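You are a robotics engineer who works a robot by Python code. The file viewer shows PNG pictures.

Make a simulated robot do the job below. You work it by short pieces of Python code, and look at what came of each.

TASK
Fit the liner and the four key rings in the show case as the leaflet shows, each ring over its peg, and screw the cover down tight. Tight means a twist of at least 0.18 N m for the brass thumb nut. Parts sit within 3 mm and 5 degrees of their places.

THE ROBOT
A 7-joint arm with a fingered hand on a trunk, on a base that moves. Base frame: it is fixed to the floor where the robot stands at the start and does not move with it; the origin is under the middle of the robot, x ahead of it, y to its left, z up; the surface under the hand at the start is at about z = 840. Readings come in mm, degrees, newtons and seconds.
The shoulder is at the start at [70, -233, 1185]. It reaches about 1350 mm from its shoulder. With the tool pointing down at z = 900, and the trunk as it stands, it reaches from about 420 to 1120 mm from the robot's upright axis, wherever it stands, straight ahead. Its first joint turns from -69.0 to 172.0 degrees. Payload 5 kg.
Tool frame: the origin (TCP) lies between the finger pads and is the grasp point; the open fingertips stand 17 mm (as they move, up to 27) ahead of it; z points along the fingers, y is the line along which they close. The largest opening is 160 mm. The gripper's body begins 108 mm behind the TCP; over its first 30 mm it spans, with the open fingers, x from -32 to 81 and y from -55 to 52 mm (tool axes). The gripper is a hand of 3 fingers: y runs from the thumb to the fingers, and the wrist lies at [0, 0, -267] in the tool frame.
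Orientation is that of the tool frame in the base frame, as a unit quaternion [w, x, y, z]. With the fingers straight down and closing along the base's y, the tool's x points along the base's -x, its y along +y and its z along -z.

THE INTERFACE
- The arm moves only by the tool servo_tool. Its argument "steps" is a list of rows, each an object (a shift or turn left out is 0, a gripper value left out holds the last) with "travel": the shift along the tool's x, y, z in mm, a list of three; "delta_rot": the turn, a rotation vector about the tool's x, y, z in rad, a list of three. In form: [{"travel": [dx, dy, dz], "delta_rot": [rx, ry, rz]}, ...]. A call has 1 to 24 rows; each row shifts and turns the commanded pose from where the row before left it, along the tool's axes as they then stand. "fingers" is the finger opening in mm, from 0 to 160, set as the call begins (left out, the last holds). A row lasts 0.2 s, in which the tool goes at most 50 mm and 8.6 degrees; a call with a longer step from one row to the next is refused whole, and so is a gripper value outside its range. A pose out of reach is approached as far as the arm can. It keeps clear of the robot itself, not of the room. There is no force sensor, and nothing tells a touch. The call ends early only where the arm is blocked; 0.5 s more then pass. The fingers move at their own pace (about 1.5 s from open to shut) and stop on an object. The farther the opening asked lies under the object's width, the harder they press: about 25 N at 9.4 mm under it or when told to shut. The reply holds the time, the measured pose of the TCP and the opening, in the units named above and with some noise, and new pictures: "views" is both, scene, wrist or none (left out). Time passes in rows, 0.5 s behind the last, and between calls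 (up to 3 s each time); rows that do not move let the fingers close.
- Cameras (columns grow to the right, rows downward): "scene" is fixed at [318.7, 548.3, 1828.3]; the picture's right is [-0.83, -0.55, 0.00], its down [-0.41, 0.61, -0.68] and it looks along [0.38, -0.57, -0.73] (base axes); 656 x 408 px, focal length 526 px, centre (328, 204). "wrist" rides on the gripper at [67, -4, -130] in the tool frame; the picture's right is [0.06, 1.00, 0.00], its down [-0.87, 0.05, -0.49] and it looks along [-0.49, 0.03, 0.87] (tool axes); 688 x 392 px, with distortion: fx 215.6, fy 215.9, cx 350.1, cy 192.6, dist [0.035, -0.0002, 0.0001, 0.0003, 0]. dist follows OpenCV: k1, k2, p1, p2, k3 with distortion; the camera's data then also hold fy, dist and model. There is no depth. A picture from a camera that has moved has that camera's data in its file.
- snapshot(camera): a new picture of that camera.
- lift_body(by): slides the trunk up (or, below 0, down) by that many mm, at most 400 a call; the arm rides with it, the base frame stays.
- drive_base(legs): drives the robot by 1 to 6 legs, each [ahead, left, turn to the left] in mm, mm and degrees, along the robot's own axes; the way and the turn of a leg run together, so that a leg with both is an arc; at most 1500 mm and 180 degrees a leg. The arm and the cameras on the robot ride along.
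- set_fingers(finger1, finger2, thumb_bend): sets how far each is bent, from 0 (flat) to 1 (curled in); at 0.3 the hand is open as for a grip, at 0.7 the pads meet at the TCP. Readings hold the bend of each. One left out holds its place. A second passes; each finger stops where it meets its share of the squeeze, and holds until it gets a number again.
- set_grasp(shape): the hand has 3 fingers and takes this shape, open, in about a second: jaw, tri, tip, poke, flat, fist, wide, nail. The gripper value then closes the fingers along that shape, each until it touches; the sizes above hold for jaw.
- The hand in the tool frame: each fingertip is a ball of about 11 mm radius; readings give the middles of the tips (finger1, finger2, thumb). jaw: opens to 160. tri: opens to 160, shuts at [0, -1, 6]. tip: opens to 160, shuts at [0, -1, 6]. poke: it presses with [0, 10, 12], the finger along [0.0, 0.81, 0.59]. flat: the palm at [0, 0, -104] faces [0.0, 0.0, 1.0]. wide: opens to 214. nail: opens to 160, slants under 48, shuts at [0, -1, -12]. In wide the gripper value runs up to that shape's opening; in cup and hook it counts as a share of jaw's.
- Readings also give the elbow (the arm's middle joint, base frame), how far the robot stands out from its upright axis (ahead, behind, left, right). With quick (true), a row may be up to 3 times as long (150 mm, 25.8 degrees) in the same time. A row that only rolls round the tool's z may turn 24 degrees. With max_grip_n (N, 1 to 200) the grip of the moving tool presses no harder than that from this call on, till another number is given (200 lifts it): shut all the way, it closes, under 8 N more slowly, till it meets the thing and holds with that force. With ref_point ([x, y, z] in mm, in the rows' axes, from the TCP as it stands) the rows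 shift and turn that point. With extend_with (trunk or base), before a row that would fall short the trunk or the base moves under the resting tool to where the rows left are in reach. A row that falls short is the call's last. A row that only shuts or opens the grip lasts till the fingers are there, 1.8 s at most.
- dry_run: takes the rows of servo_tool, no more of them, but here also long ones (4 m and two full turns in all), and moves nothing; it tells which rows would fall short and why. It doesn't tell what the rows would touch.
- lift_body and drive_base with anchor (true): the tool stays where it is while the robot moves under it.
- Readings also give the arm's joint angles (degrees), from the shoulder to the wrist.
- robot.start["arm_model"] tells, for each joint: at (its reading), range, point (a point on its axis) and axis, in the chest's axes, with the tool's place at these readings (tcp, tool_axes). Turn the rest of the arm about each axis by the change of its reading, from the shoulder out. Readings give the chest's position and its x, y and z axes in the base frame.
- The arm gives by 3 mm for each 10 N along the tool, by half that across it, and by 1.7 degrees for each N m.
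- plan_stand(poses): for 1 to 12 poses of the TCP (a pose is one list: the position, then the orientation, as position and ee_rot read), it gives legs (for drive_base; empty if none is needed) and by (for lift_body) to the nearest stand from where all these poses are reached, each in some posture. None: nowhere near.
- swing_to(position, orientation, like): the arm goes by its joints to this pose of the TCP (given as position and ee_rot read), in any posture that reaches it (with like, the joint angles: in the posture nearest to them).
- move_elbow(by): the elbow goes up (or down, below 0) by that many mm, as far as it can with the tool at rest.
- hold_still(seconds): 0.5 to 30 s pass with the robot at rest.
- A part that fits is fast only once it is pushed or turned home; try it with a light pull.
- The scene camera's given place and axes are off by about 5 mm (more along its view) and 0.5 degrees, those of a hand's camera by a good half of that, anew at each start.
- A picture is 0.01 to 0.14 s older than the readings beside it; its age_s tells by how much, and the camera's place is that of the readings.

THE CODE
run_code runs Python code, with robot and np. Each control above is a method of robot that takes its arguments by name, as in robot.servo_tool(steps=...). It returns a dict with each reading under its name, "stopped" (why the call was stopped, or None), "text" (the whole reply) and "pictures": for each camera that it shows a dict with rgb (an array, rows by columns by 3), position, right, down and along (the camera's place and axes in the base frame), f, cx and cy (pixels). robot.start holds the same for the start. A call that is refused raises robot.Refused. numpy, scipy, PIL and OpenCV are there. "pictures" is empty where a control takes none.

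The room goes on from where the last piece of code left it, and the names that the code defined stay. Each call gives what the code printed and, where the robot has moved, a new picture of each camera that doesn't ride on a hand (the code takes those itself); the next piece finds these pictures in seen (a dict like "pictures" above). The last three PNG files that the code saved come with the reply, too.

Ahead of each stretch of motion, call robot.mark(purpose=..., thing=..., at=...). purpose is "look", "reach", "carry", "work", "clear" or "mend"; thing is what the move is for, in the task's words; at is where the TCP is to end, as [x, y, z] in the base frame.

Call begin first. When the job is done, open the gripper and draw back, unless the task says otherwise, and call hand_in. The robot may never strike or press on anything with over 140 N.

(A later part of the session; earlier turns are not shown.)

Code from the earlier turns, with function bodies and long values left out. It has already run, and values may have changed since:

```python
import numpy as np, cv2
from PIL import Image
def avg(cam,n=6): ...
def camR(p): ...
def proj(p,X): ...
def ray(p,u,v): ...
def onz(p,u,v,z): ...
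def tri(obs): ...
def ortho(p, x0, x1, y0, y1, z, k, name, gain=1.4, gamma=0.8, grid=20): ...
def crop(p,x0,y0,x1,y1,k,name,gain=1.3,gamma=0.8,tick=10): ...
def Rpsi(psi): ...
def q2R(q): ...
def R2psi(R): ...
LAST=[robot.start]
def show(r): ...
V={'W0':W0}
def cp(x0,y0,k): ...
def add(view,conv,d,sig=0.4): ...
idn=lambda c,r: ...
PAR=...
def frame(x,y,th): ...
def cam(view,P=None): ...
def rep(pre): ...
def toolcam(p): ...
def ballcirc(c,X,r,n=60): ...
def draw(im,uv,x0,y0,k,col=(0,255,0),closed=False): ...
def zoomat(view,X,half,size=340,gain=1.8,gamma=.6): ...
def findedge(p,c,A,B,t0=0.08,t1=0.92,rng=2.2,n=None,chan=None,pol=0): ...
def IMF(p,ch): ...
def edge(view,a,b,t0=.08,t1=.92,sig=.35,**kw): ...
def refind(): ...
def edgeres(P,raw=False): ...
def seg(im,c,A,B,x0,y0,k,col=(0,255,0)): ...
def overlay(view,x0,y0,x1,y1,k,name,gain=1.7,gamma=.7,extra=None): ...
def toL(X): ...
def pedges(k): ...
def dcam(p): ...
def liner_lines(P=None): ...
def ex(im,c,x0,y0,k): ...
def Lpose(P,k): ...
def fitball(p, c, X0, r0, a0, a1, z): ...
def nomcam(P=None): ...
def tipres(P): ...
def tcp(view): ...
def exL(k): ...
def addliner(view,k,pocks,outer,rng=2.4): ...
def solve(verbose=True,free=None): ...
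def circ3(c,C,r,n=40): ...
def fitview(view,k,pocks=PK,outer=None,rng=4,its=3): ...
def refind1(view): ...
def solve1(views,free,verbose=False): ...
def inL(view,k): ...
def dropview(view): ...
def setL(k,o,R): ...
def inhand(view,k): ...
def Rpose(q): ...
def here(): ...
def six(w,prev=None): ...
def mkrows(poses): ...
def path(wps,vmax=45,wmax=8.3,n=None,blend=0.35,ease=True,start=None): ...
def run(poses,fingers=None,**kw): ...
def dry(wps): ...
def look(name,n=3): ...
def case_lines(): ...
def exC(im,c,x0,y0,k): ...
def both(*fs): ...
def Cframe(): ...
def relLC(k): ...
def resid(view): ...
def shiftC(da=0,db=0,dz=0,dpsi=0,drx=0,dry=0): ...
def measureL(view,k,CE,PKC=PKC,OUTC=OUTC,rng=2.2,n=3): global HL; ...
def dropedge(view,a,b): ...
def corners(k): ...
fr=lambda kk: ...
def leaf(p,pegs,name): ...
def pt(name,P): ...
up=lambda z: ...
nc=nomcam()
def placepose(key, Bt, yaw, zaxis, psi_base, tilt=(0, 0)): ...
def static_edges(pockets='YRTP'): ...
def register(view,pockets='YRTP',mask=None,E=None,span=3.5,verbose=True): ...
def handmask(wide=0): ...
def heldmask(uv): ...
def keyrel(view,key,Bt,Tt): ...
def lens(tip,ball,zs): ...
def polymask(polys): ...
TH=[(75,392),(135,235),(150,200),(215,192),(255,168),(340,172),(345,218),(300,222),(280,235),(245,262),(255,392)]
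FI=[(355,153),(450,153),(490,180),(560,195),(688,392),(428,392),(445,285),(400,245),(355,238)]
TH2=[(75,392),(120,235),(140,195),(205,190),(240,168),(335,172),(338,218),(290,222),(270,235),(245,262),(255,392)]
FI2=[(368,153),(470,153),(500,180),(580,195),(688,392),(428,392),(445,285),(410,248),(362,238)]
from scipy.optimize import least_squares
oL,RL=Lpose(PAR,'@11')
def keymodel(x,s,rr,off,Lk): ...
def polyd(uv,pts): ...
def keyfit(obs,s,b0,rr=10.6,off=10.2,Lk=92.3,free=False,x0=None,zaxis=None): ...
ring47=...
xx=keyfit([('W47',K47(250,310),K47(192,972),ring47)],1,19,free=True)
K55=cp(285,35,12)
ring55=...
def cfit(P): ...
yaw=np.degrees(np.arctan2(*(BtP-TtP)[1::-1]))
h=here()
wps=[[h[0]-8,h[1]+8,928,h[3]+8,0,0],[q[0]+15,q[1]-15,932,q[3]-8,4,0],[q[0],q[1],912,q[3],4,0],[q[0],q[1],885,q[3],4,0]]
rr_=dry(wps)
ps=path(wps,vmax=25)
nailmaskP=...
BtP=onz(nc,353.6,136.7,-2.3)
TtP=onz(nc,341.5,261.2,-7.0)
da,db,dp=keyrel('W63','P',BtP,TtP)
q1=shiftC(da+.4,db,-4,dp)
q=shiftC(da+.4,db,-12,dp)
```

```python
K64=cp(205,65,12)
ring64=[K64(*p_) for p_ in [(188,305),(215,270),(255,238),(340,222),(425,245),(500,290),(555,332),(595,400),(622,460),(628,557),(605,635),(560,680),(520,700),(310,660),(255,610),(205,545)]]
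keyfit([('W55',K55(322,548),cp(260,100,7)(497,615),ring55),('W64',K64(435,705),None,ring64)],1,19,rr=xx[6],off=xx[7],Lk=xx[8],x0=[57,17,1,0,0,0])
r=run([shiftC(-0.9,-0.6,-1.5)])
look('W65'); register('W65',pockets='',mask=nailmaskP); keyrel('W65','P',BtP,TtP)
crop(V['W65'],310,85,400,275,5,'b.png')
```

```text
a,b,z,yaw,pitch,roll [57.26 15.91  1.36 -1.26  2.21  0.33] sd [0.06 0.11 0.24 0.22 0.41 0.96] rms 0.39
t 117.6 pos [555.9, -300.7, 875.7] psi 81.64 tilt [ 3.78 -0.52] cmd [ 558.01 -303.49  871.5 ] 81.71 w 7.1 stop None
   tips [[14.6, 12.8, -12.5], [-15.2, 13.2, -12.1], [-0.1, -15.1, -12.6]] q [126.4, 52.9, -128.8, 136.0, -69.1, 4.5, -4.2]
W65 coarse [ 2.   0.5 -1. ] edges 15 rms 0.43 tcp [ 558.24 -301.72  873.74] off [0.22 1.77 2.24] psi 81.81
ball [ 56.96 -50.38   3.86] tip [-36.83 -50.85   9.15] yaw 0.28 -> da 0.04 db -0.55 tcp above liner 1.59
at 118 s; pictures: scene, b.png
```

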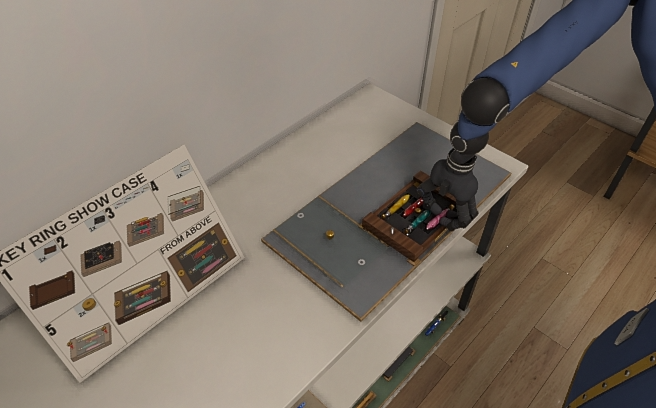

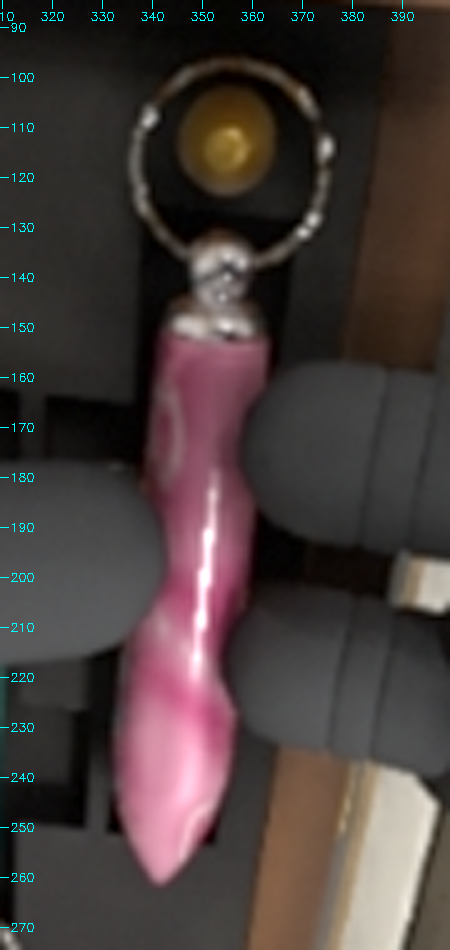

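```python
robot.mark(purpose='clear',thing='pink key ring',at=[float(v) for v in here()[:3]+[0,0,30]])
r=run([here()],fingers=21)
look('W66'); register('W66',pockets='',mask=polymask([TH2,FI2]))
overlay('W66',120,10,470,330,3,'a.png',extra=both(exL('@11'),exC))
crop(V['W66'],310,85,400,275,5,'b.png')
```

```text
t 118.8 pos [556.0, -300.8, 875.8] psi 81.56 tilt [ 4.01 -0.62] cmd [ 558.01 -303.49  871.5 ] 81.71 w 19.7 stop None
   tips [[15.7, 20.9, -11.8], [-14.7, 20.5, -11.2], [-0.4, -22.6, -12.4]] q [126.4, 52.9, -128.8, 136.0, -69.1, 4.5, -4.2]
W66 coarse [0.5 0.5 0. ] edges 16 rms 0.18 tcp [ 557.41 -301.59  874.31] off [-0.6   1.9   2.81] psi 81.58
at 119 s; pictures: scene, a.png, b.png
```

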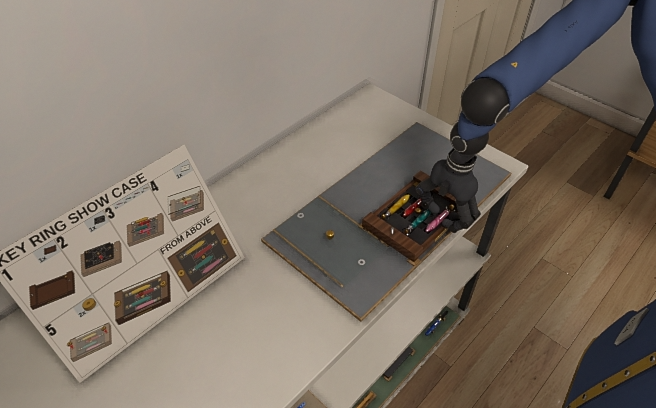

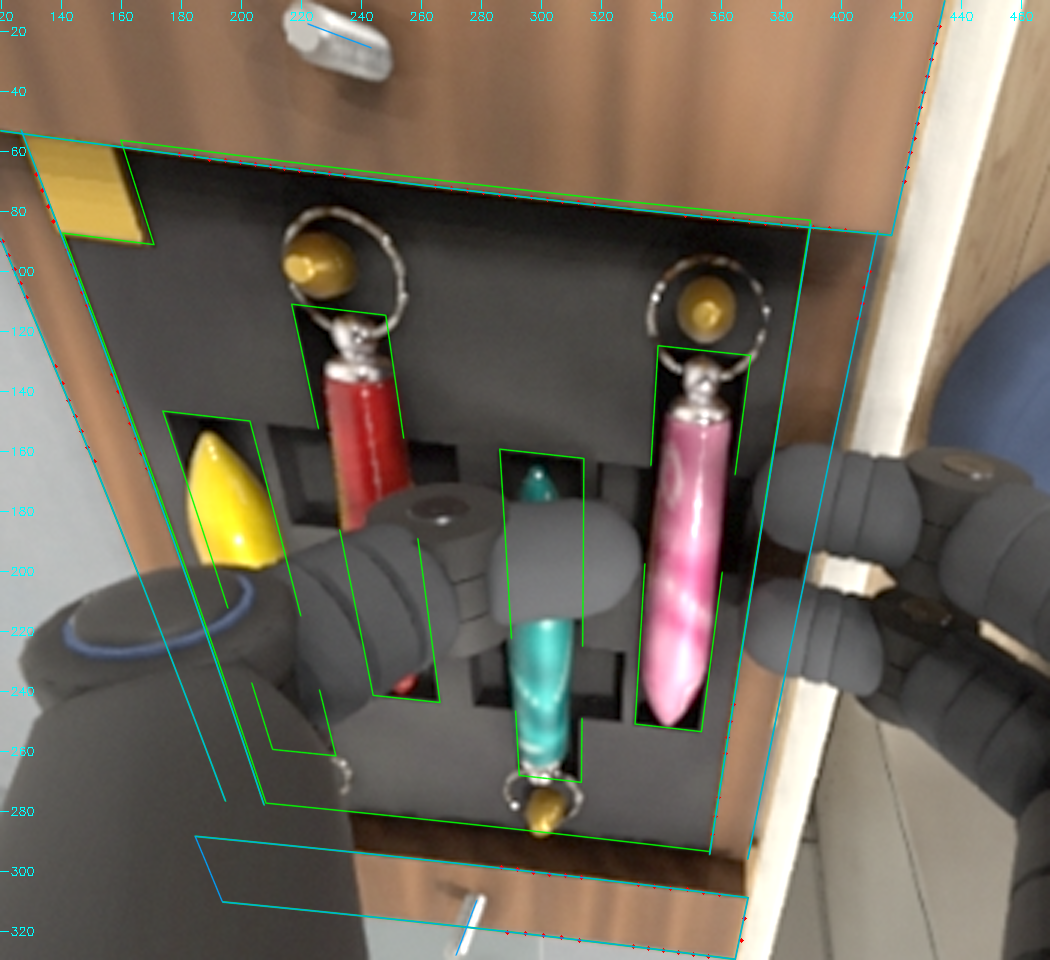

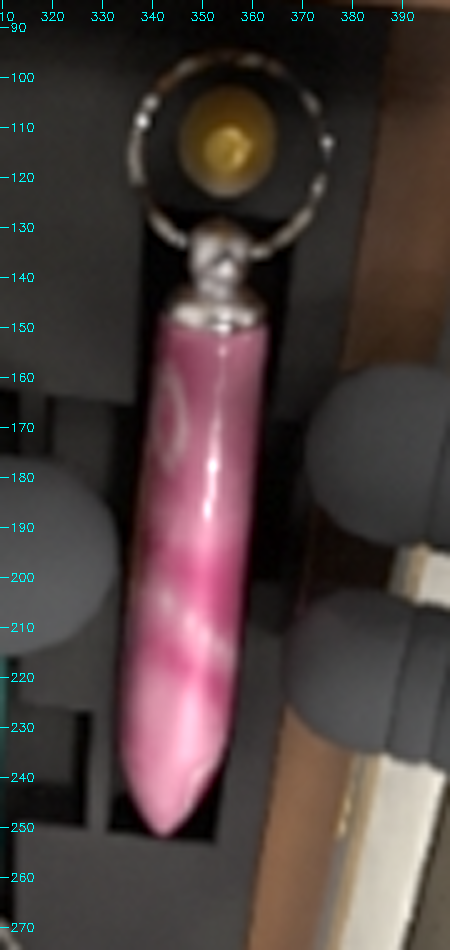

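```python
crop(V['W47'],280,265,330,310,16,'a.png'); crop(V['W54'],230,215,370,260,8,'b.png'); crop(V['W66'],170,140,325,295,6,'c.png')
```

```text
at 119 s; pictures: a.png, b.png, c.png
```

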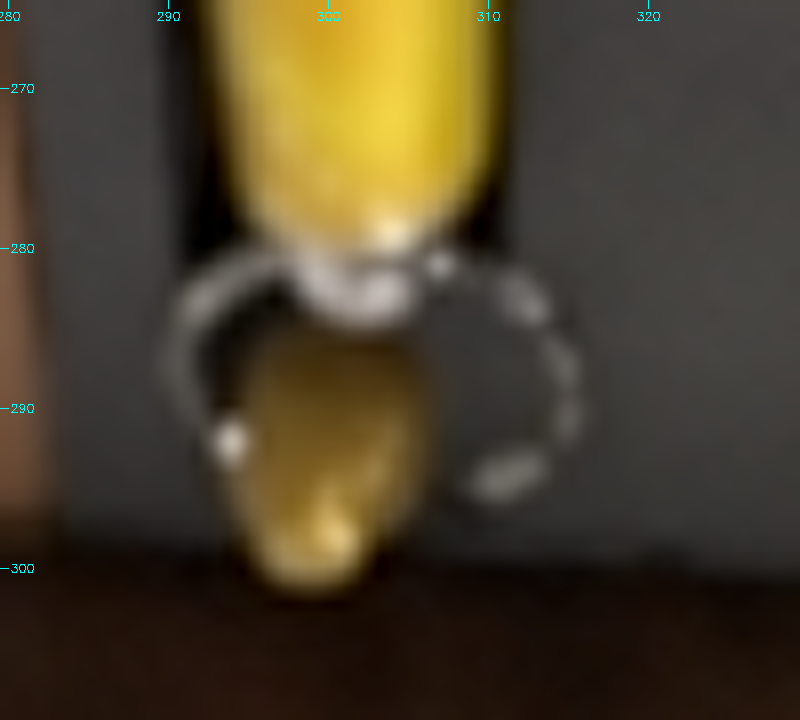

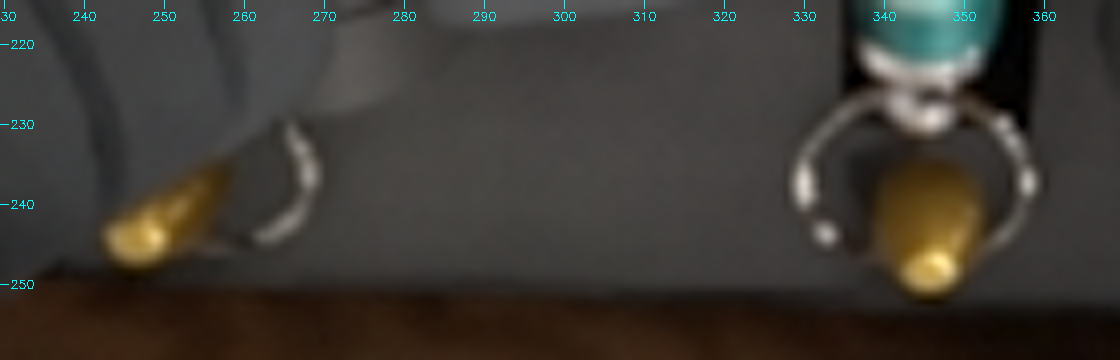

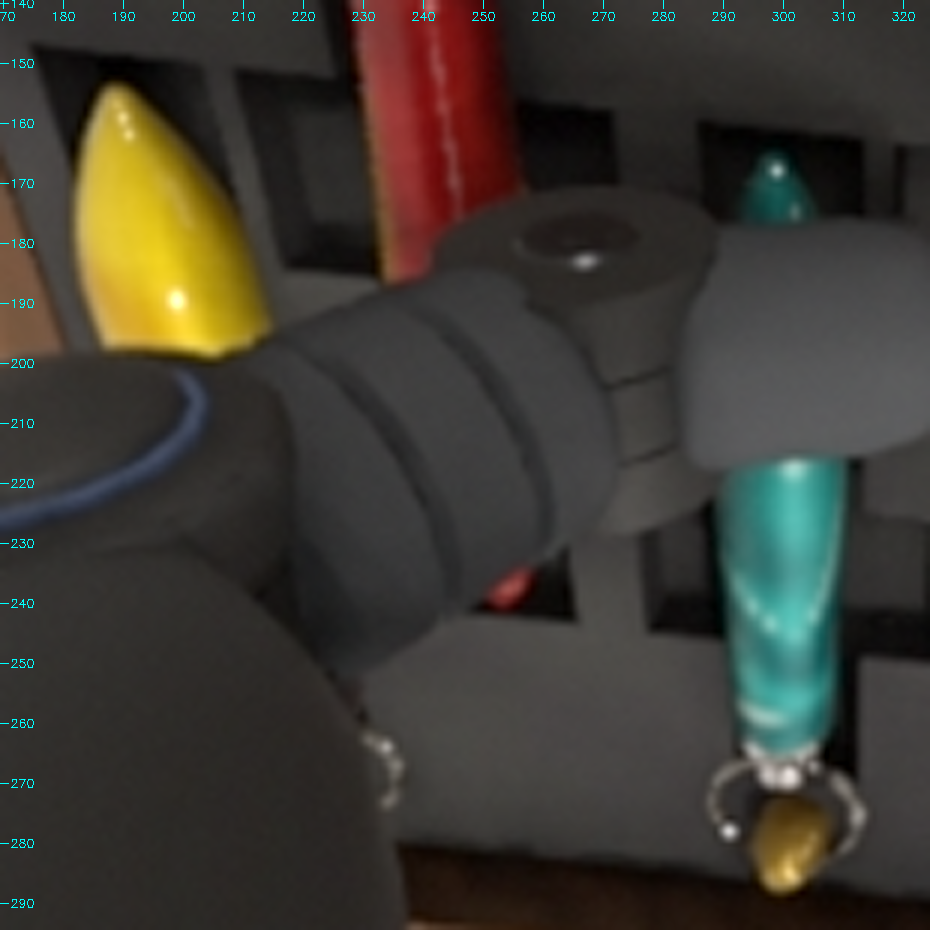

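```python
def inL(view,px,z=.7):
    return RL.T@(onz(cam(view),*px,oL[2]+z)-oL)
def ringc(view,pts,z=.7,rr=10.57):
    P=np.array([inL(view,p_,z) for p_ in pts]); so=least_squares(lambda c:np.linalg.norm(P[:,:2]-c,axis=1)-rr,P[:,:2].mean(0)+[0,0.1]); return so.x.round(2),np.sqrt(np.mean(so.fun**2)).round(2)
K=cp(280,265,16); print('Y47',ringc('W47',[K(*p_) for p_ in [(260,263),(205,300),(180,360),(230,442),(500,478),(568,415),(562,362),(527,298),(440,263)]]))
K=cp(230,215,8); print('Y54',ringc('W54',[K(*p_) for p_ in [(292,130),(310,172),(298,215),(265,238),(215,250)]]))
print('T54',ringc('W54',[K(*p_) for p_ in [(860,105),(820,140),(803,185),(825,233),(1003,235),(1030,183),(1010,130),(975,103)]]))
K=cp(170,140,6); print('T66',ringc('W66',[K(*p_) for p_ in [(740,765),(712,800),(729,832),(845,845),(858,815),(845,785),(815,767)]]))
print('Y tip',inL('W66',K(115,82),.5),'T tip',inL('W66',K(775,150),.5),'R tip',inL('W66',K(505,608),.5))
K=cp(310,85,5); print('P66',ringc('W66',[K(*p_) for p_ in [(245,60),(185,68),(152,102),(135,165),(155,220),(180,242),(280,245),(320,188),(328,143),(305,92)]]),'P tip',inL('W66',K(163,837),.5))
print('R64',ringc('W64',ring64),'R55',ringc('W55',ring55),'R47',ringc('W47',ring47))
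for v_,px in (('W66',(355,112.5)),('W47',(352.3,130.5)),('W64',K64(310,437))): print('peg base',inL(v_,px,0))
```

```text
Y47 (array([-68.87,  49.06]), np.float64(0.31))
Y54 (array([-68.56,  49.54]), np.float64(0.09))
T54 (array([-67.48, -17.54]), np.float64(0.2))
T66 (array([-67.63, -17.04]), np.float64(0.15))
Y tip [33.82 51.57  0.32] T tip [ 34.57 -18.17   0.47] R tip [-34.88  19.62   0.53]
P66 (array([ 66.97, -51.31]), np.float64(0.18)) P tip [-36.11 -50.97   0.68]
R64 (array([67.79, 16.41]), np.float64(0.15)) R55 (array([68. , 15.7]), np.float64(0.17)) R47 (array([67.9 , 18.04]), np.float64(0.12))
peg base [ 69.13 -50.72  -0.03]
peg base [68.98 18.72 -0.18]
peg base [69.01 20.81 -0.18]
at 119 s; pictures: none, as the robot has not moved
```

```python
def nudgepose(a_,b_,z_,ry=-14,rx=0):
    q=np.r_[0,0,0,90+PAR['Cth'],rx,ry]; q[:3]=oL+RL@[a_,b_,z_]-Rpose(q)@[15.3,9.3,0.3]; return q
def obst():
    S=[]
    prof=lambda s:np.interp(s,[0,5,6,30,65,75,85,93],[3.5,3.5,6,6.6,8,7,4,.8])
    for b_,s_,nm in((51.1,-1,'Y'),(-18,-1,'T'),(-51.1,1,'P')):
        for s in np.arange(0,93,2.): S.append((nm,np.array([s_*(57.3-s),b_,.7]),prof(s)))
    for z in np.arange(0,8,1.): S.append(('knob',np.array([0,0,z]),7))
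    for b_,s_ in((51.1,-1),(19,1),(-19,-1),(-51.1,1)):
        for z in np.arange(0,10,1.): S.append(('peg',np.array([s_*69,b_,z]),6-.35*z))
    return S
def clear(q):
    R_=Rpose(q); out={}
    for nm,x_,sg,r0,y0 in(('f1',15,1,10.2,21),('f2',-15,1,10.2,21),('th',0,-1,11.6,22.6)):
        for t in np.linspace(0,1,12):
            P=RL.T@(q[:3]+R_@[x_,sg*(y0+32*t),-12-7.7*t]-oL); rr=r0+1.5*t
            for on,C,ro in obst():
                d=np.linalg.norm(P-C)-rr-ro; k=(nm,on); out[k]=min(out.get(k,99),d)
            out[(nm,'floor')]=min(out.get((nm,'floor'),99),P[2]-rr); out[(nm,'block')]=min(out.get((nm,'block'),99),85-P[0]-rr)
    return {k:round(v,1) for k,v in out.items() if v<8}
for b_ in (7,13.5): q=nudgepose(47,b_,2.0); print(q,clear(q))
h=here()
dry([h+[0,0,18,0,0,0],nudgepose(47,6.5,20),nudgepose(47,6.5,2)])
```

```text
[ 624.18 -321.98  878.25   80.07    0.    -14.  ] {('f1', 'P'): np.float64(7.7), ('f1', 'floor'): np.float64(3.8), ('f2', 'T'): np.float64(5.9), ('th', 'Y'): np.float64(4.8), ('th', 'floor'): np.float64(6.0)}
[ 630.58 -323.1   878.26   80.07    0.    -14.  ] {('f1', 'floor'): np.float64(3.8), ('f2', 'T'): np.float64(7.1), ('f2', 'knob'): np.float64(8.0), ('th', 'Y'): np.float64(3.6), ('th', 'floor'): np.float64(6.0)}
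every row is in reach
at 119 s; pictures: scene
```

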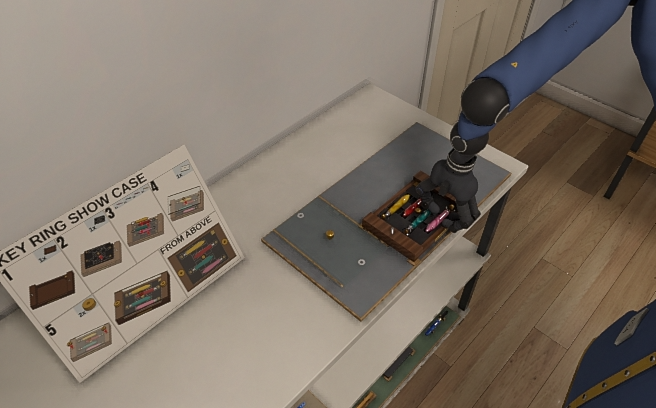

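```python
OFF=np.r_[-0.9,1.5,2.8,0,0,0]
qn=nudgepose(47,6.5,6)-OFF
robot.mark(purpose='mend',thing='red key ring',at=[float(v) for v in qn[:3]])
h=here()
ps=path([h+[0,0,26,0,0,0],nudgepose(47,6.5,26)-OFF,qn],vmax=14,blend=.4); print(len(ps)); print(ps.round(1))
r=run(ps)
look('W67'); register('W67',pockets='',mask=polymask([TH2,FI2]))
def nailat(view):
    p_,R_=tcp(view); return RL.T@(p_+R_@[15.3,9.3,0.3]-oL)
print('nail',nailat('W67'))
overlay('W67',200,10,550,330,3,'a.png',extra=both(exL('@11'),exC))
crop(V['W67'],310,85,400,275,5,'b.png')
```

```text
9
[[ 558.  -303.5  878.    81.7    4.     0. ]
 [ 559.1 -303.8  890.9   81.7    3.9   -0.2]
 [ 570.  -307.1  896.7   81.4    3.3   -2.5]
 [ 582.4 -310.8  898.2   81.1    2.5   -5.1]
 [ 595.  -314.5  898.6   80.8    1.8   -7.8]
 [ 607.5 -318.3  898.6   80.5    1.   -10.4]
 [ 619.8 -321.9  896.6   80.2    0.3  -13. ]
 [ 624.6 -323.4  886.    80.1    0.   -14. ]
 [ 624.6 -323.4  879.4   80.1    0.   -14. ]]
t 121.0 pos [623.4, -321.8, 882.7] psi 80.10 tilt [ 2.46 13.51] cmd [ 624.58 -323.39  879.45] 80.07 w 19.8 stop None
   tips [[15.7, 20.9, -11.8], [-14.7, 20.5, -11.2], [-0.4, -22.6, -12.4]] q [122.6, 62.4, -124.4, 124.4, -64.6, 13.6, -19.0]
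W67 coarse [ 0.   1.5 -1. ] edges 20 rms 0.16 tcp [ 624.07 -322.56  883.22] off [-0.5   0.82  3.77] psi 80.12
nail [47.62  7.03  6.98]
at 121 s; pictures: scene, a.png, b.png
```

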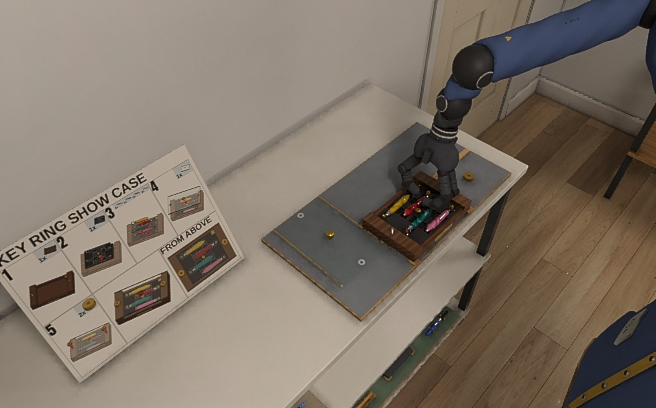

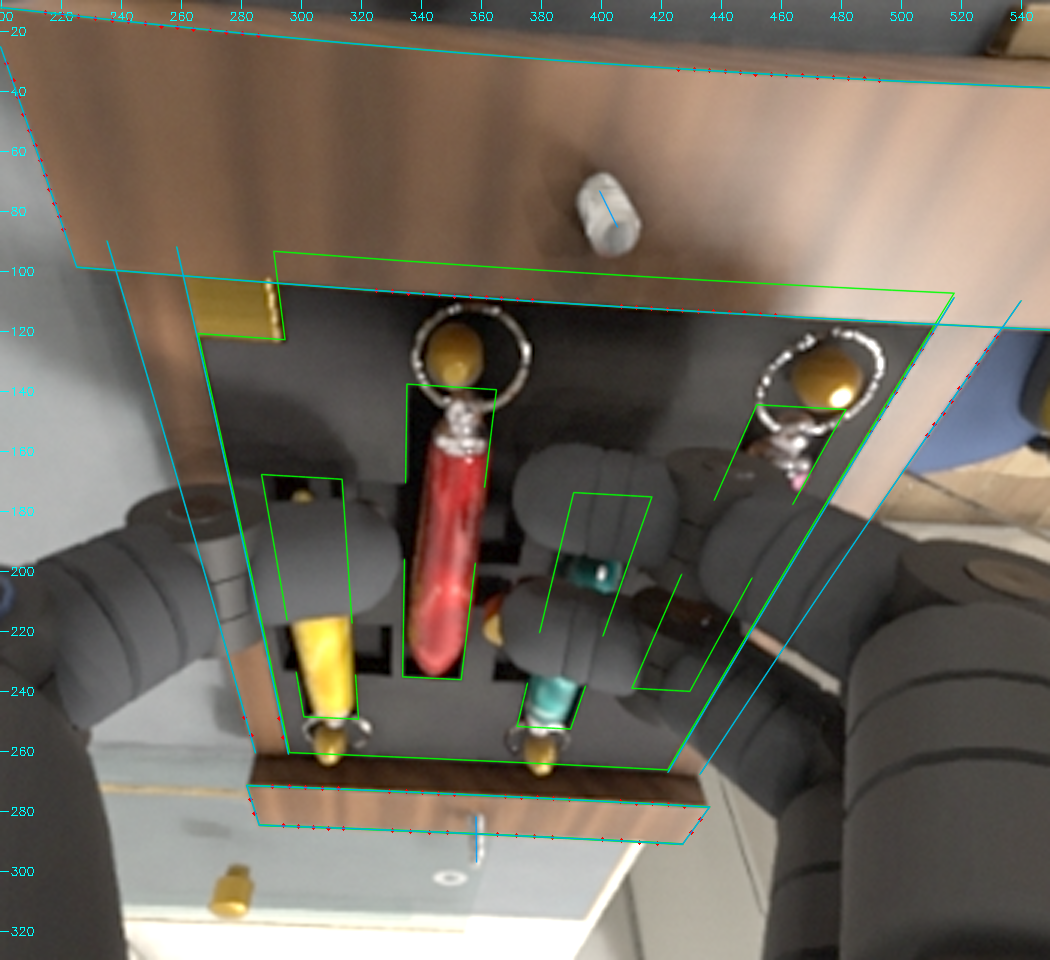

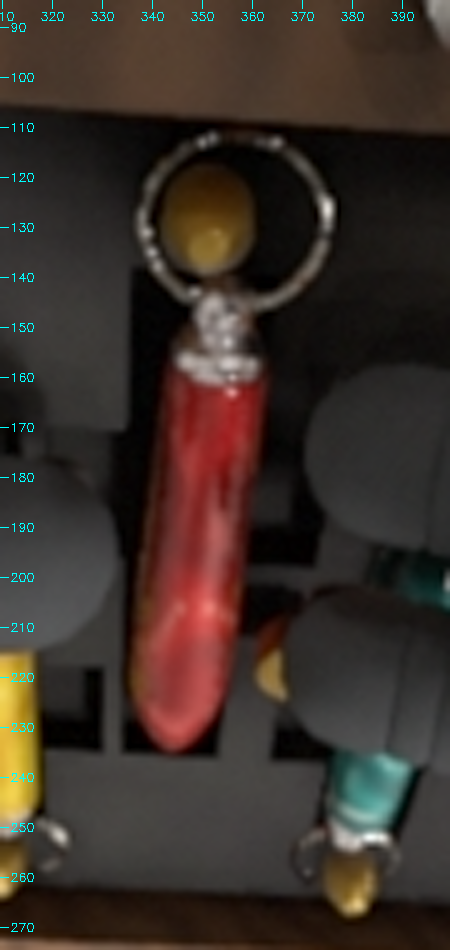

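```python
r=run([shiftC(0,0.5,-3),shiftC(0,1.5,-5),shiftC(0,3.5,-5),shiftC(0,5.3,-5)])
look('W68'); register('W68',pockets='',mask=polymask([TH2,FI2])); print('nail',nailat('W68'))
crop(V['W68'],310,85,400,275,5,'b.png')
```

```text
t 122.1 pos [627.2, -322.6, 877.5] psi 80.10 tilt [ 2.46 13.51] cmd [ 629.8  -324.3   874.45] 80.07 w 19.8 stop None
   tips [[15.7, 20.9, -11.8], [-14.7, 20.5, -11.2], [-0.4, -22.6, -12.4]] q [121.9, 62.1, -124.4, 123.7, -64.2, 13.3, -19.4]
W68 coarse [ 0.  1. -1.] edges 22 rms 0.14 tcp [ 628.23 -323.08  877.26] off [-1.56  1.22  2.81] psi 80.14
nail [47.4  11.21  1.  ]
at 122 s; pictures: scene, b.png
```

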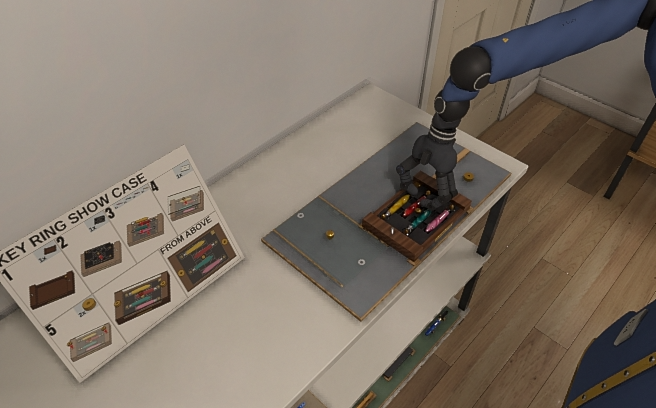

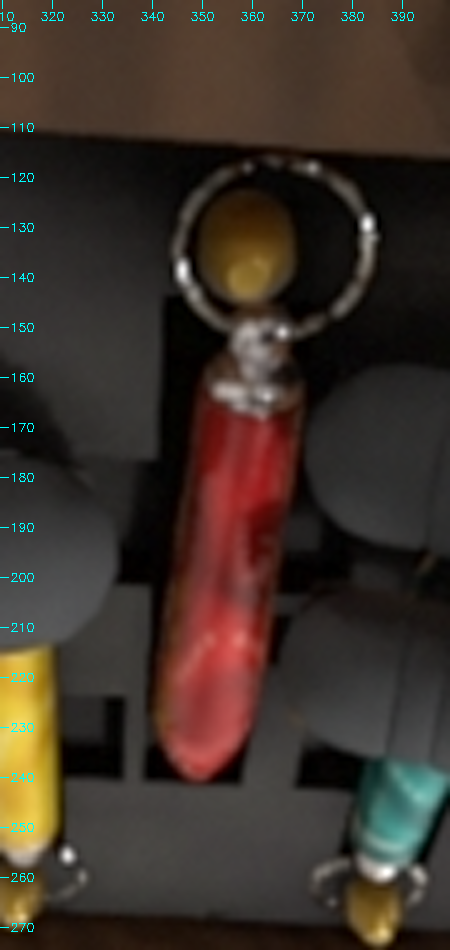

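```python
r=run([shiftC(0,1.2,0.3),shiftC(0,2.3,0.4)])
look('W69'); register('W69',pockets='',mask=polymask([TH2,FI2])); print('nail',nailat('W69'))
crop(V['W69'],310,85,400,275,5,'b.png')
```

```text
t 122.6 pos [630.8, -323.2, 877.2] psi 80.10 tilt [ 2.46 13.51] cmd [ 632.06 -324.7   874.85] 80.07 w 19.8 stop None
   tips [[15.7, 20.9, -11.8], [-14.7, 20.5, -11.2], [-0.4, -22.6, -12.4]] q [121.8, 62.1, -124.4, 123.5, -64.3, 13.4, -19.6]
W69 coarse [-1.  1. -2.] edges 23 rms 0.14 tcp [ 630.05 -323.54  877.79] off [-2.01  1.15  2.95] psi 80.15
nail [47.55 13.08  1.53]
at 123 s; pictures: scene, b.png
```

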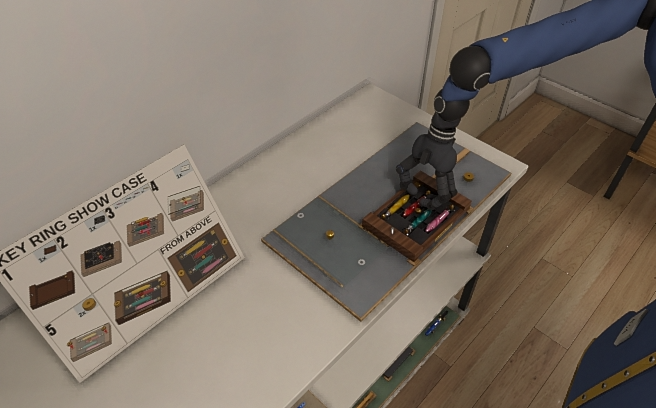

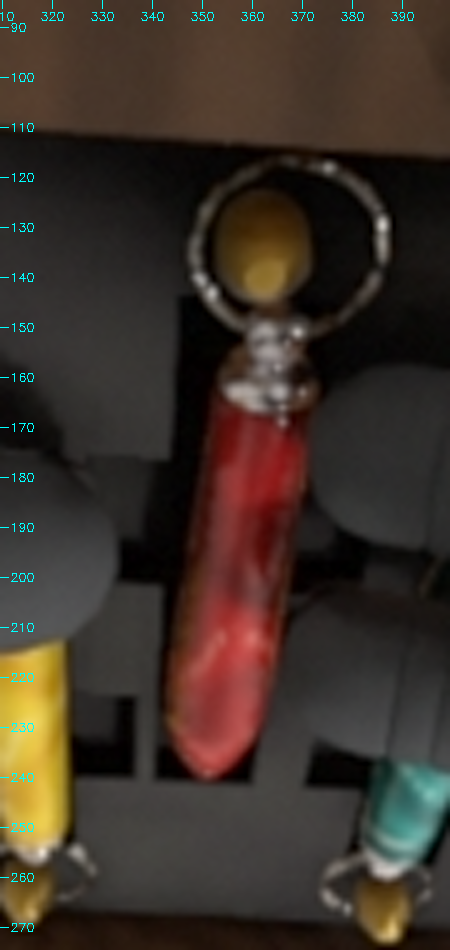

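```python
print(onz(nc,371.5,175,1),onz(nc,370.3,175,-12))
r=run([shiftC(0,1.1,0),shiftC(0,2.1,0)])
look('W70'); register('W70',pockets='',mask=polymask([TH2,FI2])); print('nail',nailat('W70'))
crop(V['W70'],310,85,400,275,5,'b.png')
```

```text
[ 8.86 12.34  1.  ] [ 14.74   9.86 -12.  ]
t 123.3 pos [633.3, -324.5, 876.7] psi 80.10 tilt [ 2.46 13.51] cmd [ 634.13 -325.06  874.85] 80.07 w 19.8 stop None
   tips [[15.7, 20.9, -11.8], [-14.7, 20.5, -11.2], [-0.4, -22.6, -12.4]] q [121.6, 61.9, -124.3, 123.0, -64.2, 13.4, -19.8]
W70 coarse [-0.5  1.5  0. ] edges 22 rms 0.13 tcp [ 633.62 -324.05  876.72] off [-0.51  1.01  1.87] psi 80.12
nail [47.43 16.68  0.45]
at 123 s; pictures: scene, b.png
```

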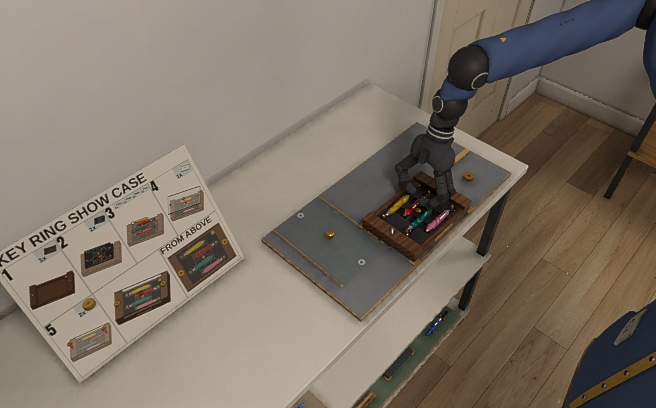

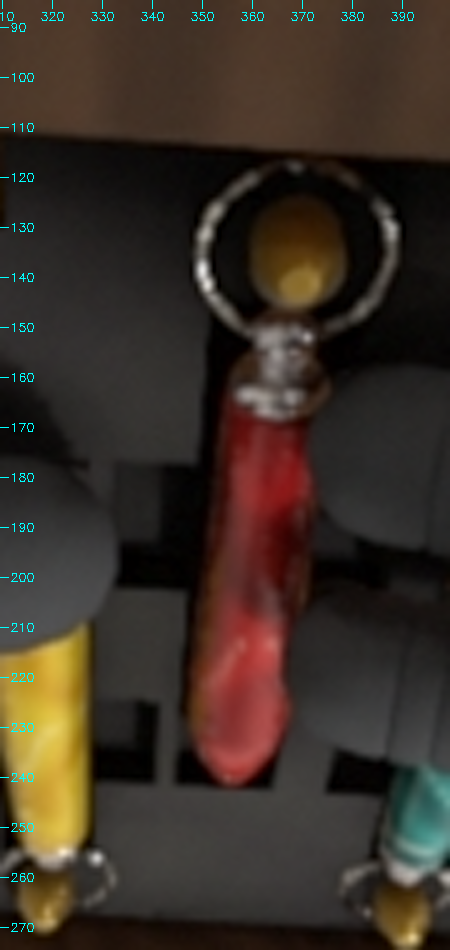

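```python
prev=None
for r_ in LAST:
    k=(r_.get('shape'),round(r_['width']))
    if k!=prev and r_['t']<75: print(r_['t'],r_.get('shape'),r_['width'],r_['position'],r_['fingertips'],r_['bend'])
    prev=k
V['S9']=avg('scene',8)
crop(V['S9'],0,140,250,390,4,'a.png',gain=1.3); crop(V['S9'],250,160,480,330,4,'b.png',gain=1.5)
```

```text
0.0 jaw 159.8 [800.0, 43.6, 1166.9] [[14.9, 89.9, 7.3], [-14.9, 89.6, 7.2], [0.4, -92.4, 4.8]] [0.3, 0.3, 0.3]
3.0 jaw 107.2 [731.5, -166.8, 1051.8] [[14.8, 64.2, 6.0], [-14.7, 64.8, 6.6], [0.1, -67.5, 5.1]] [0.43, 0.43, 0.44]
4.5 jaw 48.5 [762.2, -314.2, 967.4] [[15.0, 32.2, 6.2], [-14.6, 31.6, 5.8], [0.5, -36.5, 4.2]] [0.59, 0.59, 0.57]
5.8 jaw 26.7 [762.0, -317.6, 909.8] [[15.2, 22.6, 6.1], [-15.2, 22.5, 6.6], [-0.4, -25.4, 5.0]] [0.64, 0.64, 0.63]
9.0 jaw 20.0 [774.4, -291.2, 882.6] [[14.5, 16.8, 5.2], [-15.6, 17.2, 6.4], [0.5, -22.8, 4.2]] [0.67, 0.67, 0.64]
10.8 jaw 0.0 [775.8, -290.8, 902.3] [[15.0, 3.7, 5.0], [-14.4, 4.1, 4.7], [0.4, -7.6, 2.7]] [0.72, 0.72, 0.72]
11.7 nail 160.1 [775.7, -290.7, 902.3] [[15.2, 86.1, 9.1], [-15.9, 85.7, 9.7], [-0.3, -87.3, 7.3]] [0.32, 0.32, 0.32]
14.8 nail 23.2 [775.7, -290.7, 902.2] [[15.6, 21.8, -12.0], [-15.3, 22.0, -11.5], [0.7, -24.0, -12.9]] [0.7, 0.7, 0.54]
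16.3 nail 14.9 [779.2, -291.4, 864.4] [[14.8, 18.3, -12.0], [-14.8, 18.1, -12.1], [0.5, -18.9, -13.9]] [0.72, 0.72, 0.57]
17.8 nail 0.2 [779.1, -291.4, 864.6] [[15.2, 5.2, -14.3], [-14.6, 5.6, -14.2], [-0.2, -9.0, -16.3]] [0.77, 0.77, 0.87]
19.2 nail 48.9 [769.0, -284.7, 868.1] [[14.8, 34.8, -12.2], [-15.0, 35.2, -11.9], [0.0, -36.0, -12.4]] [0.62, 0.61, 0.45]
22.8 nail 41.8 [798.4, -287.1, 862.0] [[15.2, 31.8, -11.4], [-15.1, 32.1, -11.0], [1.0, -32.9, -13.0]] [0.63, 0.63, 0.5]
23.9 nail 20.3 [797.9, -287.6, 874.1] [[15.1, 20.6, -12.4], [-15.5, 20.0, -12.6], [-0.3, -21.5, -13.0]] [0.7, 0.71, 0.57]
25.6 nail 97.8 [810.3, -293.1, 906.1] [[14.8, 60.0, 5.9], [-15.4, 59.2, 6.2], [-0.2, -62.2, 4.4]] [0.45, 0.46, 0.46]
26.5 jaw 159.6 [810.1, -292.9, 906.1] [[14.3, 90.2, 7.9], [-15.1, 91.4, 5.8], [0.0, -91.1, 4.8]] [0.3, 0.3, 0.31]
27.8 jaw 145.4 [809.1, -292.9, 870.5] [[14.6, 81.8, 6.9], [-14.8, 80.6, 7.6], [-0.5, -82.1, 5.9]] [0.34, 0.34, 0.34]
28.8 jaw 130.4 [809.1, -292.7, 870.5] [[15.0, 74.1, 6.3], [-15.3, 74.0, 7.9], [0.2, -75.5, 5.9]] [0.38, 0.38, 0.38]
29.9 jaw 129.2 [806.3, -293.0, 886.8] [[15.0, 74.1, 6.3], [-15.3, 74.0, 7.9], [0.2, -75.5, 5.9]] [0.38, 0.38, 0.38]
36.8 jaw 128.5 [612.4, -285.4, 897.4] [[15.0, 74.1, 6.3], [-15.3, 74.0, 7.9], [0.2, -75.5, 5.9]] [0.38, 0.38, 0.38]
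40.5 jaw 140.3 [609.5, -285.3, 889.0] [[14.9, 81.2, 5.6], [-15.3, 80.9, 6.1], [0.3, -82.0, 5.0]] [0.35, 0.35, 0.35]
43.4 jaw 34.8 [594.6, -41.1, 908.3] [[14.7, 25.0, 6.0], [-14.8, 24.2, 6.0], [0.5, -32.1, 5.0]] [0.63, 0.63, 0.6]
44.9 jaw 27.0 [591.4, -40.4, 872.5] [[15.0, 23.3, 6.4], [-14.6, 23.1, 6.4], [0.4, -24.9, 5.6]] [0.64, 0.64, 0.63]
46.4 jaw 9.3 [591.6, -40.5, 872.5] [[14.4, 13.2, 6.0], [-15.1, 13.8, 6.4], [0.5, -14.9, 3.9]] [0.69, 0.68, 0.68]
47.5 jaw 0.1 [591.3, -40.1, 891.0] [[15.3, 9.5, 6.5], [-15.2, 10.2, 5.6], [-0.6, -11.6, 5.0]] [0.7, 0.7, 0.7]
49.0 jaw 44.3 [579.7, -39.4, 866.0] [[14.1, 32.3, 6.4], [-15.4, 33.6, 5.7], [0.6, -34.2, 4.6]] [0.59, 0.59, 0.59]
50.9 jaw 6.7 [578.5, -38.6, 869.8] [[14.4, 18.5, 6.6], [-14.6, 17.1, 7.0], [-0.3, -15.2, 4.7]] [0.66, 0.67, 0.69]
52.3 jaw 17.5 [579.5, -38.7, 868.5] [[15.4, 21.2, 6.6], [-15.4, 19.8, 7.1], [-0.4, -20.4, 4.8]] [0.65, 0.65, 0.66]
53.0 jaw 16.7 [579.0, -38.5, 868.6] [[15.4, 21.2, 6.6], [-15.4, 19.8, 7.1], [-0.4, -20.4, 4.8]] [0.65, 0.65, 0.66]
53.7 jaw 10.4 [581.9, -39.1, 869.5] [[15.4, 21.2, 6.6], [-15.4, 19.8, 7.1], [0.4, -17.1, 5.7]] [0.65, 0.65, 0.69]
54.8 jaw 8.4 [578.6, -38.4, 869.6] [[15.3, 18.8, 6.1], [-15.5, 19.1, 6.8], [-0.2, -13.1, 4.9]] [0.66, 0.66, 0.7]
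56.0 jaw 8.8 [589.5, -39.6, 880.1] [[15.5, 17.8, 5.5], [-14.8, 18.1, 5.6], [-0.2, -13.1, 4.9]] [0.66, 0.66, 0.7]
65.1 jaw 21.4 [663.3, -270.9, 892.8] [[15.1, 22.7, 6.2], [-15.0, 22.1, 7.0], [0.8, -22.9, 5.6]] [0.65, 0.64, 0.65]
67.1 nail 159.8 [667.1, -282.1, 939.2] [[14.9, 88.9, 7.2], [-15.0, 87.9, 7.7], [0.0, -91.1, 4.3]] [0.3, 0.31, 0.32]
69.3 nail 40.8 [742.9, -545.8, 898.8] [[14.8, 25.3, -11.5], [-15.1, 25.2, -11.6], [0.9, -31.4, -12.9]] [0.68, 0.68, 0.45]
71.2 nail 25.1 [740.8, -541.9, 850.7] [[14.7, 23.0, -12.6], [-15.2, 23.2, -12.5], [0.7, -24.0, -13.2]] [0.69, 0.69, 0.54]
72.7 nail 9.0 [740.8, -541.9, 850.6] [[14.8, 13.7, -12.3], [-15.1, 14.6, -11.9], [-0.2, -18.4, -14.0]] [0.73, 0.73, 0.58]
73.7 nail 8.4 [742.0, -542.9, 866.9] [[14.8, 13.7, -12.3], [-15.1, 14.6, -11.9], [0.7, -17.8, -12.3]] [0.73, 0.73, 0.58]
at 123 s; pictures: a.png, b.png
```

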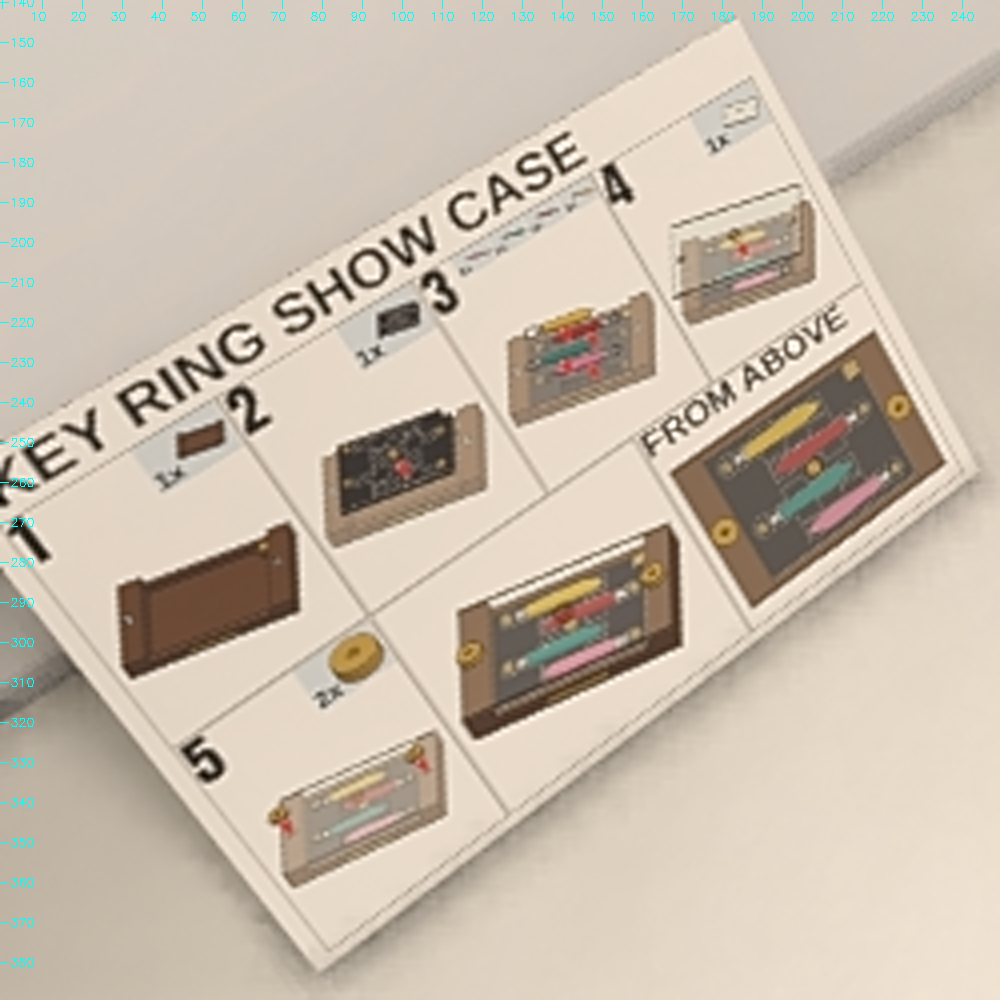

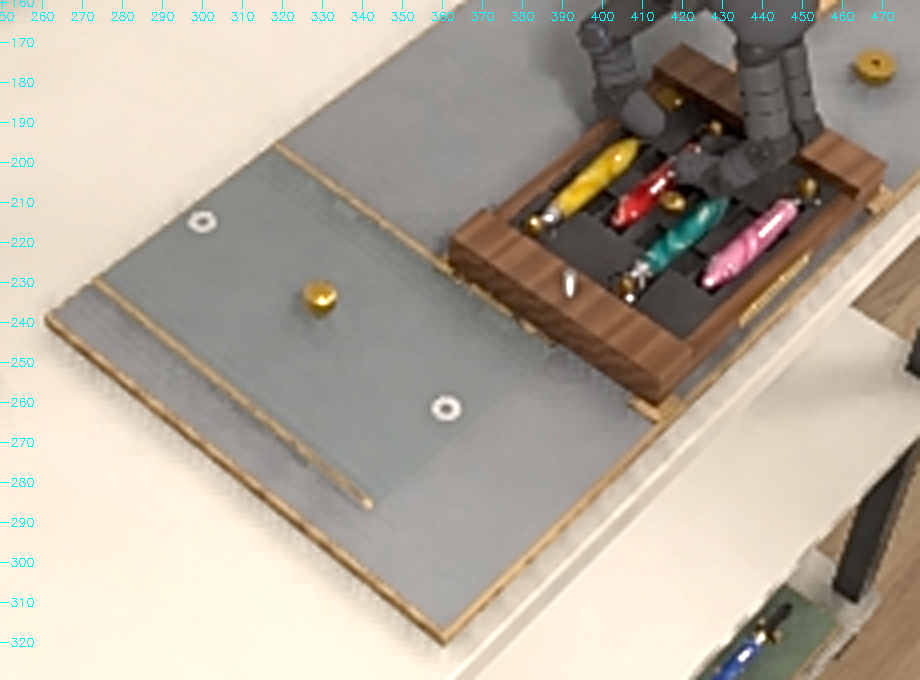

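```python
def studguess(s,z): 
    o_,R_=Cframe(); return np.r_[(o_+R_@[s*100.6,0,0])[:2],z]
def sheet(items,half,k,name,gain=1.3):
    ims=[];org=[]
    for view,X in items:
        u,v=np.round(proj(cam(view),X)).astype(int); x0=int(np.clip(u-half,0,688-2*half)); y0=int(np.clip(v-half,0,392-2*half))
        im=crop(V[view],x0,y0,x0+2*half,y0+2*half,k,None,gain=gain,tick=0); cv2.putText(im,view,(4,14),0,.5,(0,255,255),1); ims.append(im); org.append((view,x0,y0))
    n=4
    while len(ims)%n: ims.append(np.zeros_like(ims[0]))
    Image.fromarray(np.vstack([np.hstack(ims[i:i+n]) for i in range(0,len(ims),n)])).save(name); return org
orgR=sheet([(v_,studguess(1,897)) for v_ in ['W45','W46','W47','W63','W64','W66','W67','W70']],20,7,'a.png')
orgL=sheet([(v_,studguess(-1,897)) for v_ in ['W37','W38','W40','W52','W53','W54','W55','W64']],20,7,'b.png')
print(orgR,orgL); print([k for k in PAR if k.startswith('W3') and k.endswith('_0')],[k for k in PAR if k.startswith('W4') and k.endswith('_0')])
```

```text
[('W45', 375, 43), ('W46', 386, 48), ('W47', 387, 50), ('W63', 223, 1), ('W64', 212, 7), ('W66', 207, 1), ('W67', 384, 64), ('W70', 413, 71)] [('W37', 244, 9), ('W38', 245, 7), ('W40', 241, 6), ('W52', 296, 259), ('W53', 297, 271), ('W54', 297, 275), ('W55', 337, 237), ('W64', 255, 303)]
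['W3b_0', 'W37_0', 'W38_0', 'W39_0'] ['W4_0', 'W40_0', 'W45_0', 'W46_0', 'W47_0']
at 123 s; pictures: a.png, b.png
```

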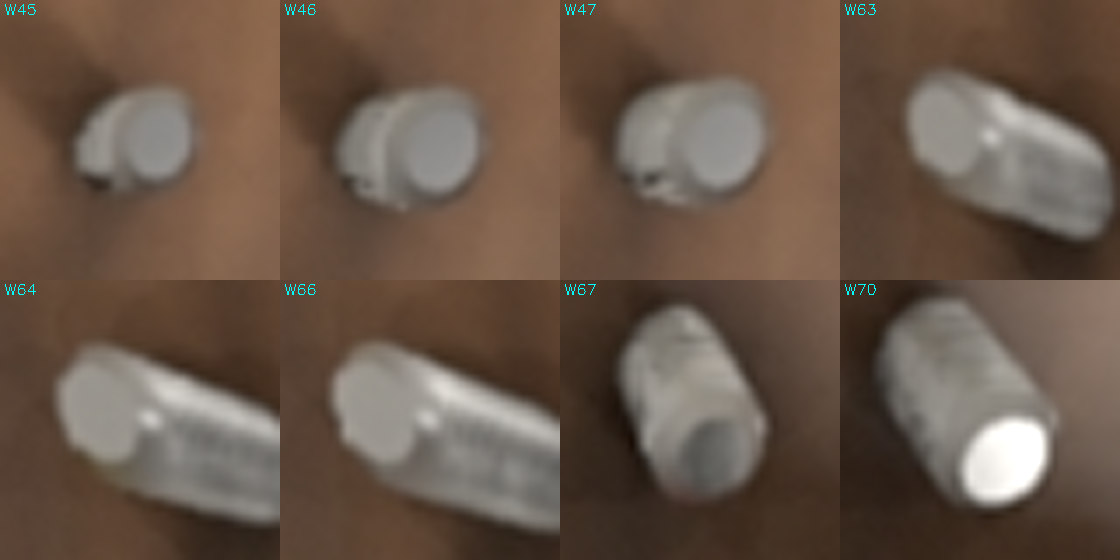

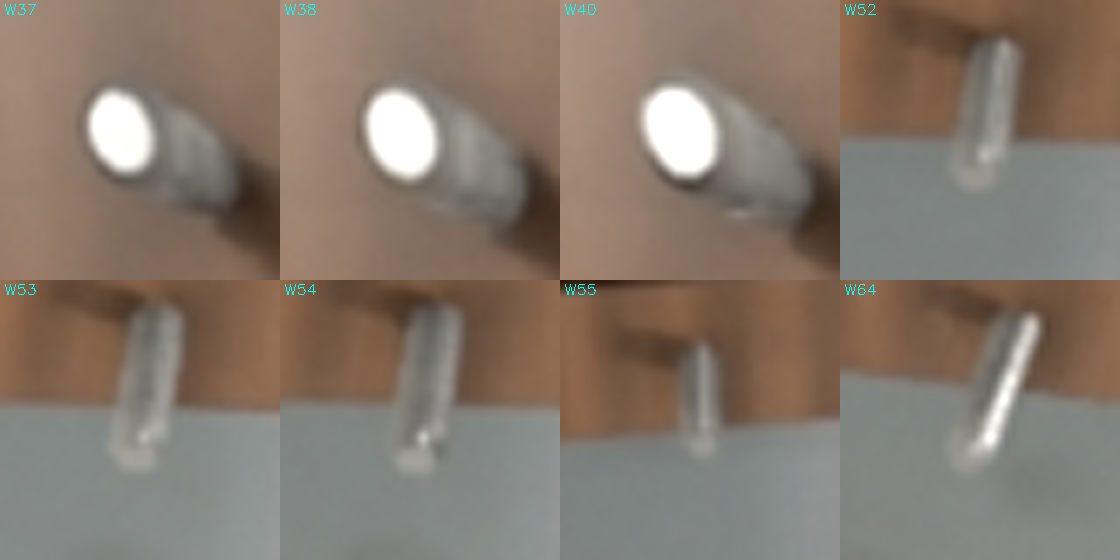

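```python
def unsheet(org,pts,half,k):
    out=[]
    for i,((view,x0,y0),p_) in enumerate(zip(org,pts)):
        if p_ is None: continue
        cx=p_[0]-(i%4)*2*half*k; cy=p_[1]-(i//4)*2*half*k; out.append((cam(view),*cp(x0,y0,k)(cx,cy)))
    return out
oR=unsheet(orgR,[(159,141),(442,148),(723,143),(944,129),(98,415),(375,413),(714,455),(1005,461)],20,7)
oLs=unsheet(orgL,[(121,131),(402,134),(680,133),(974,178),(135,459),(413,461),(704,447),(967,461)],20,7)
oc,Rc=Cframe()
SR,e=tri(oR); print(SR,Rc.T@(SR-np.r_[oc[:2],0]),e)
SL,e=tri(oLs); print(SL,Rc.T@(SL-np.r_[oc[:2],0]),e)
print(np.linalg.norm((SR-SL)[:2]),(SR+SL)/2,np.degrees(np.arctan2(*(SL-SR)[1::-1]))-90)
crop(V['W45'],235,280,440,392,5,'a.png',gain=1.2); crop(V['W55'],220,240,440,345,5,'b.png',gain=1.2)
for n_ in V:
    if n_.startswith('W') and 'cmd' in V[n_] and V[n_]['cmd'][1]>-200: print(n_,V[n_]['cmd'])
```

```text
[ 596.51 -386.    901.49] [100.47   0.01 901.49] [array([-0.04,  0.02]), array([-0.04,  0.15]), array([0.21, 0.06]), array([0.02, 0.09]), array([ 0.03, -0.47]), array([-0.05, -0.2 ]), array([-0.02,  0.33]), array([-0.32, -0.09])]
[ 631.3  -188.08  901.35] [-100.49    0.14  901.35] [array([0.29, 0.32]), array([0.06, 0.07]), array([ 0.25, -0.17]), array([0.71, 0.08]), array([0.07, 0.07]), array([ 0.34, -0.02]), array([-0.5 , -0.08]), array([-0.2,  0.2])]
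200.95512796998864 [ 613.91 -287.04  901.42] -9.968710069058474
W1 [ 730. -170. 1050.  -60.]
W26 [594.  -43.  905.   81.7   0.    0. ]
W27 [593.3 -42.8 869.   82.    0.    0. ]
W28 [593.3 -42.8 869.   82.    0.    0. ]
W29 [593.3 -42.8 888.   82.    0.    0. ]
W30 [581.2 -41.1 865.5  81.    6.    0. ]
W31 [580.   -40.95 867.1   81.     6.     0.  ]
W32 [580.   -40.95 864.5   81.     6.     0.  ]
W33 [580.   -40.95 862.6   81.     6.     0.  ]
W34 [580.   -40.95 867.2   81.     6.     0.  ]
W35 [590.   -42.45 879.2   81.     6.     0.  ]
W36 [590.   -42.45 879.2   81.     6.     0.  ]
at 123 s; pictures: a.png, b.png
```

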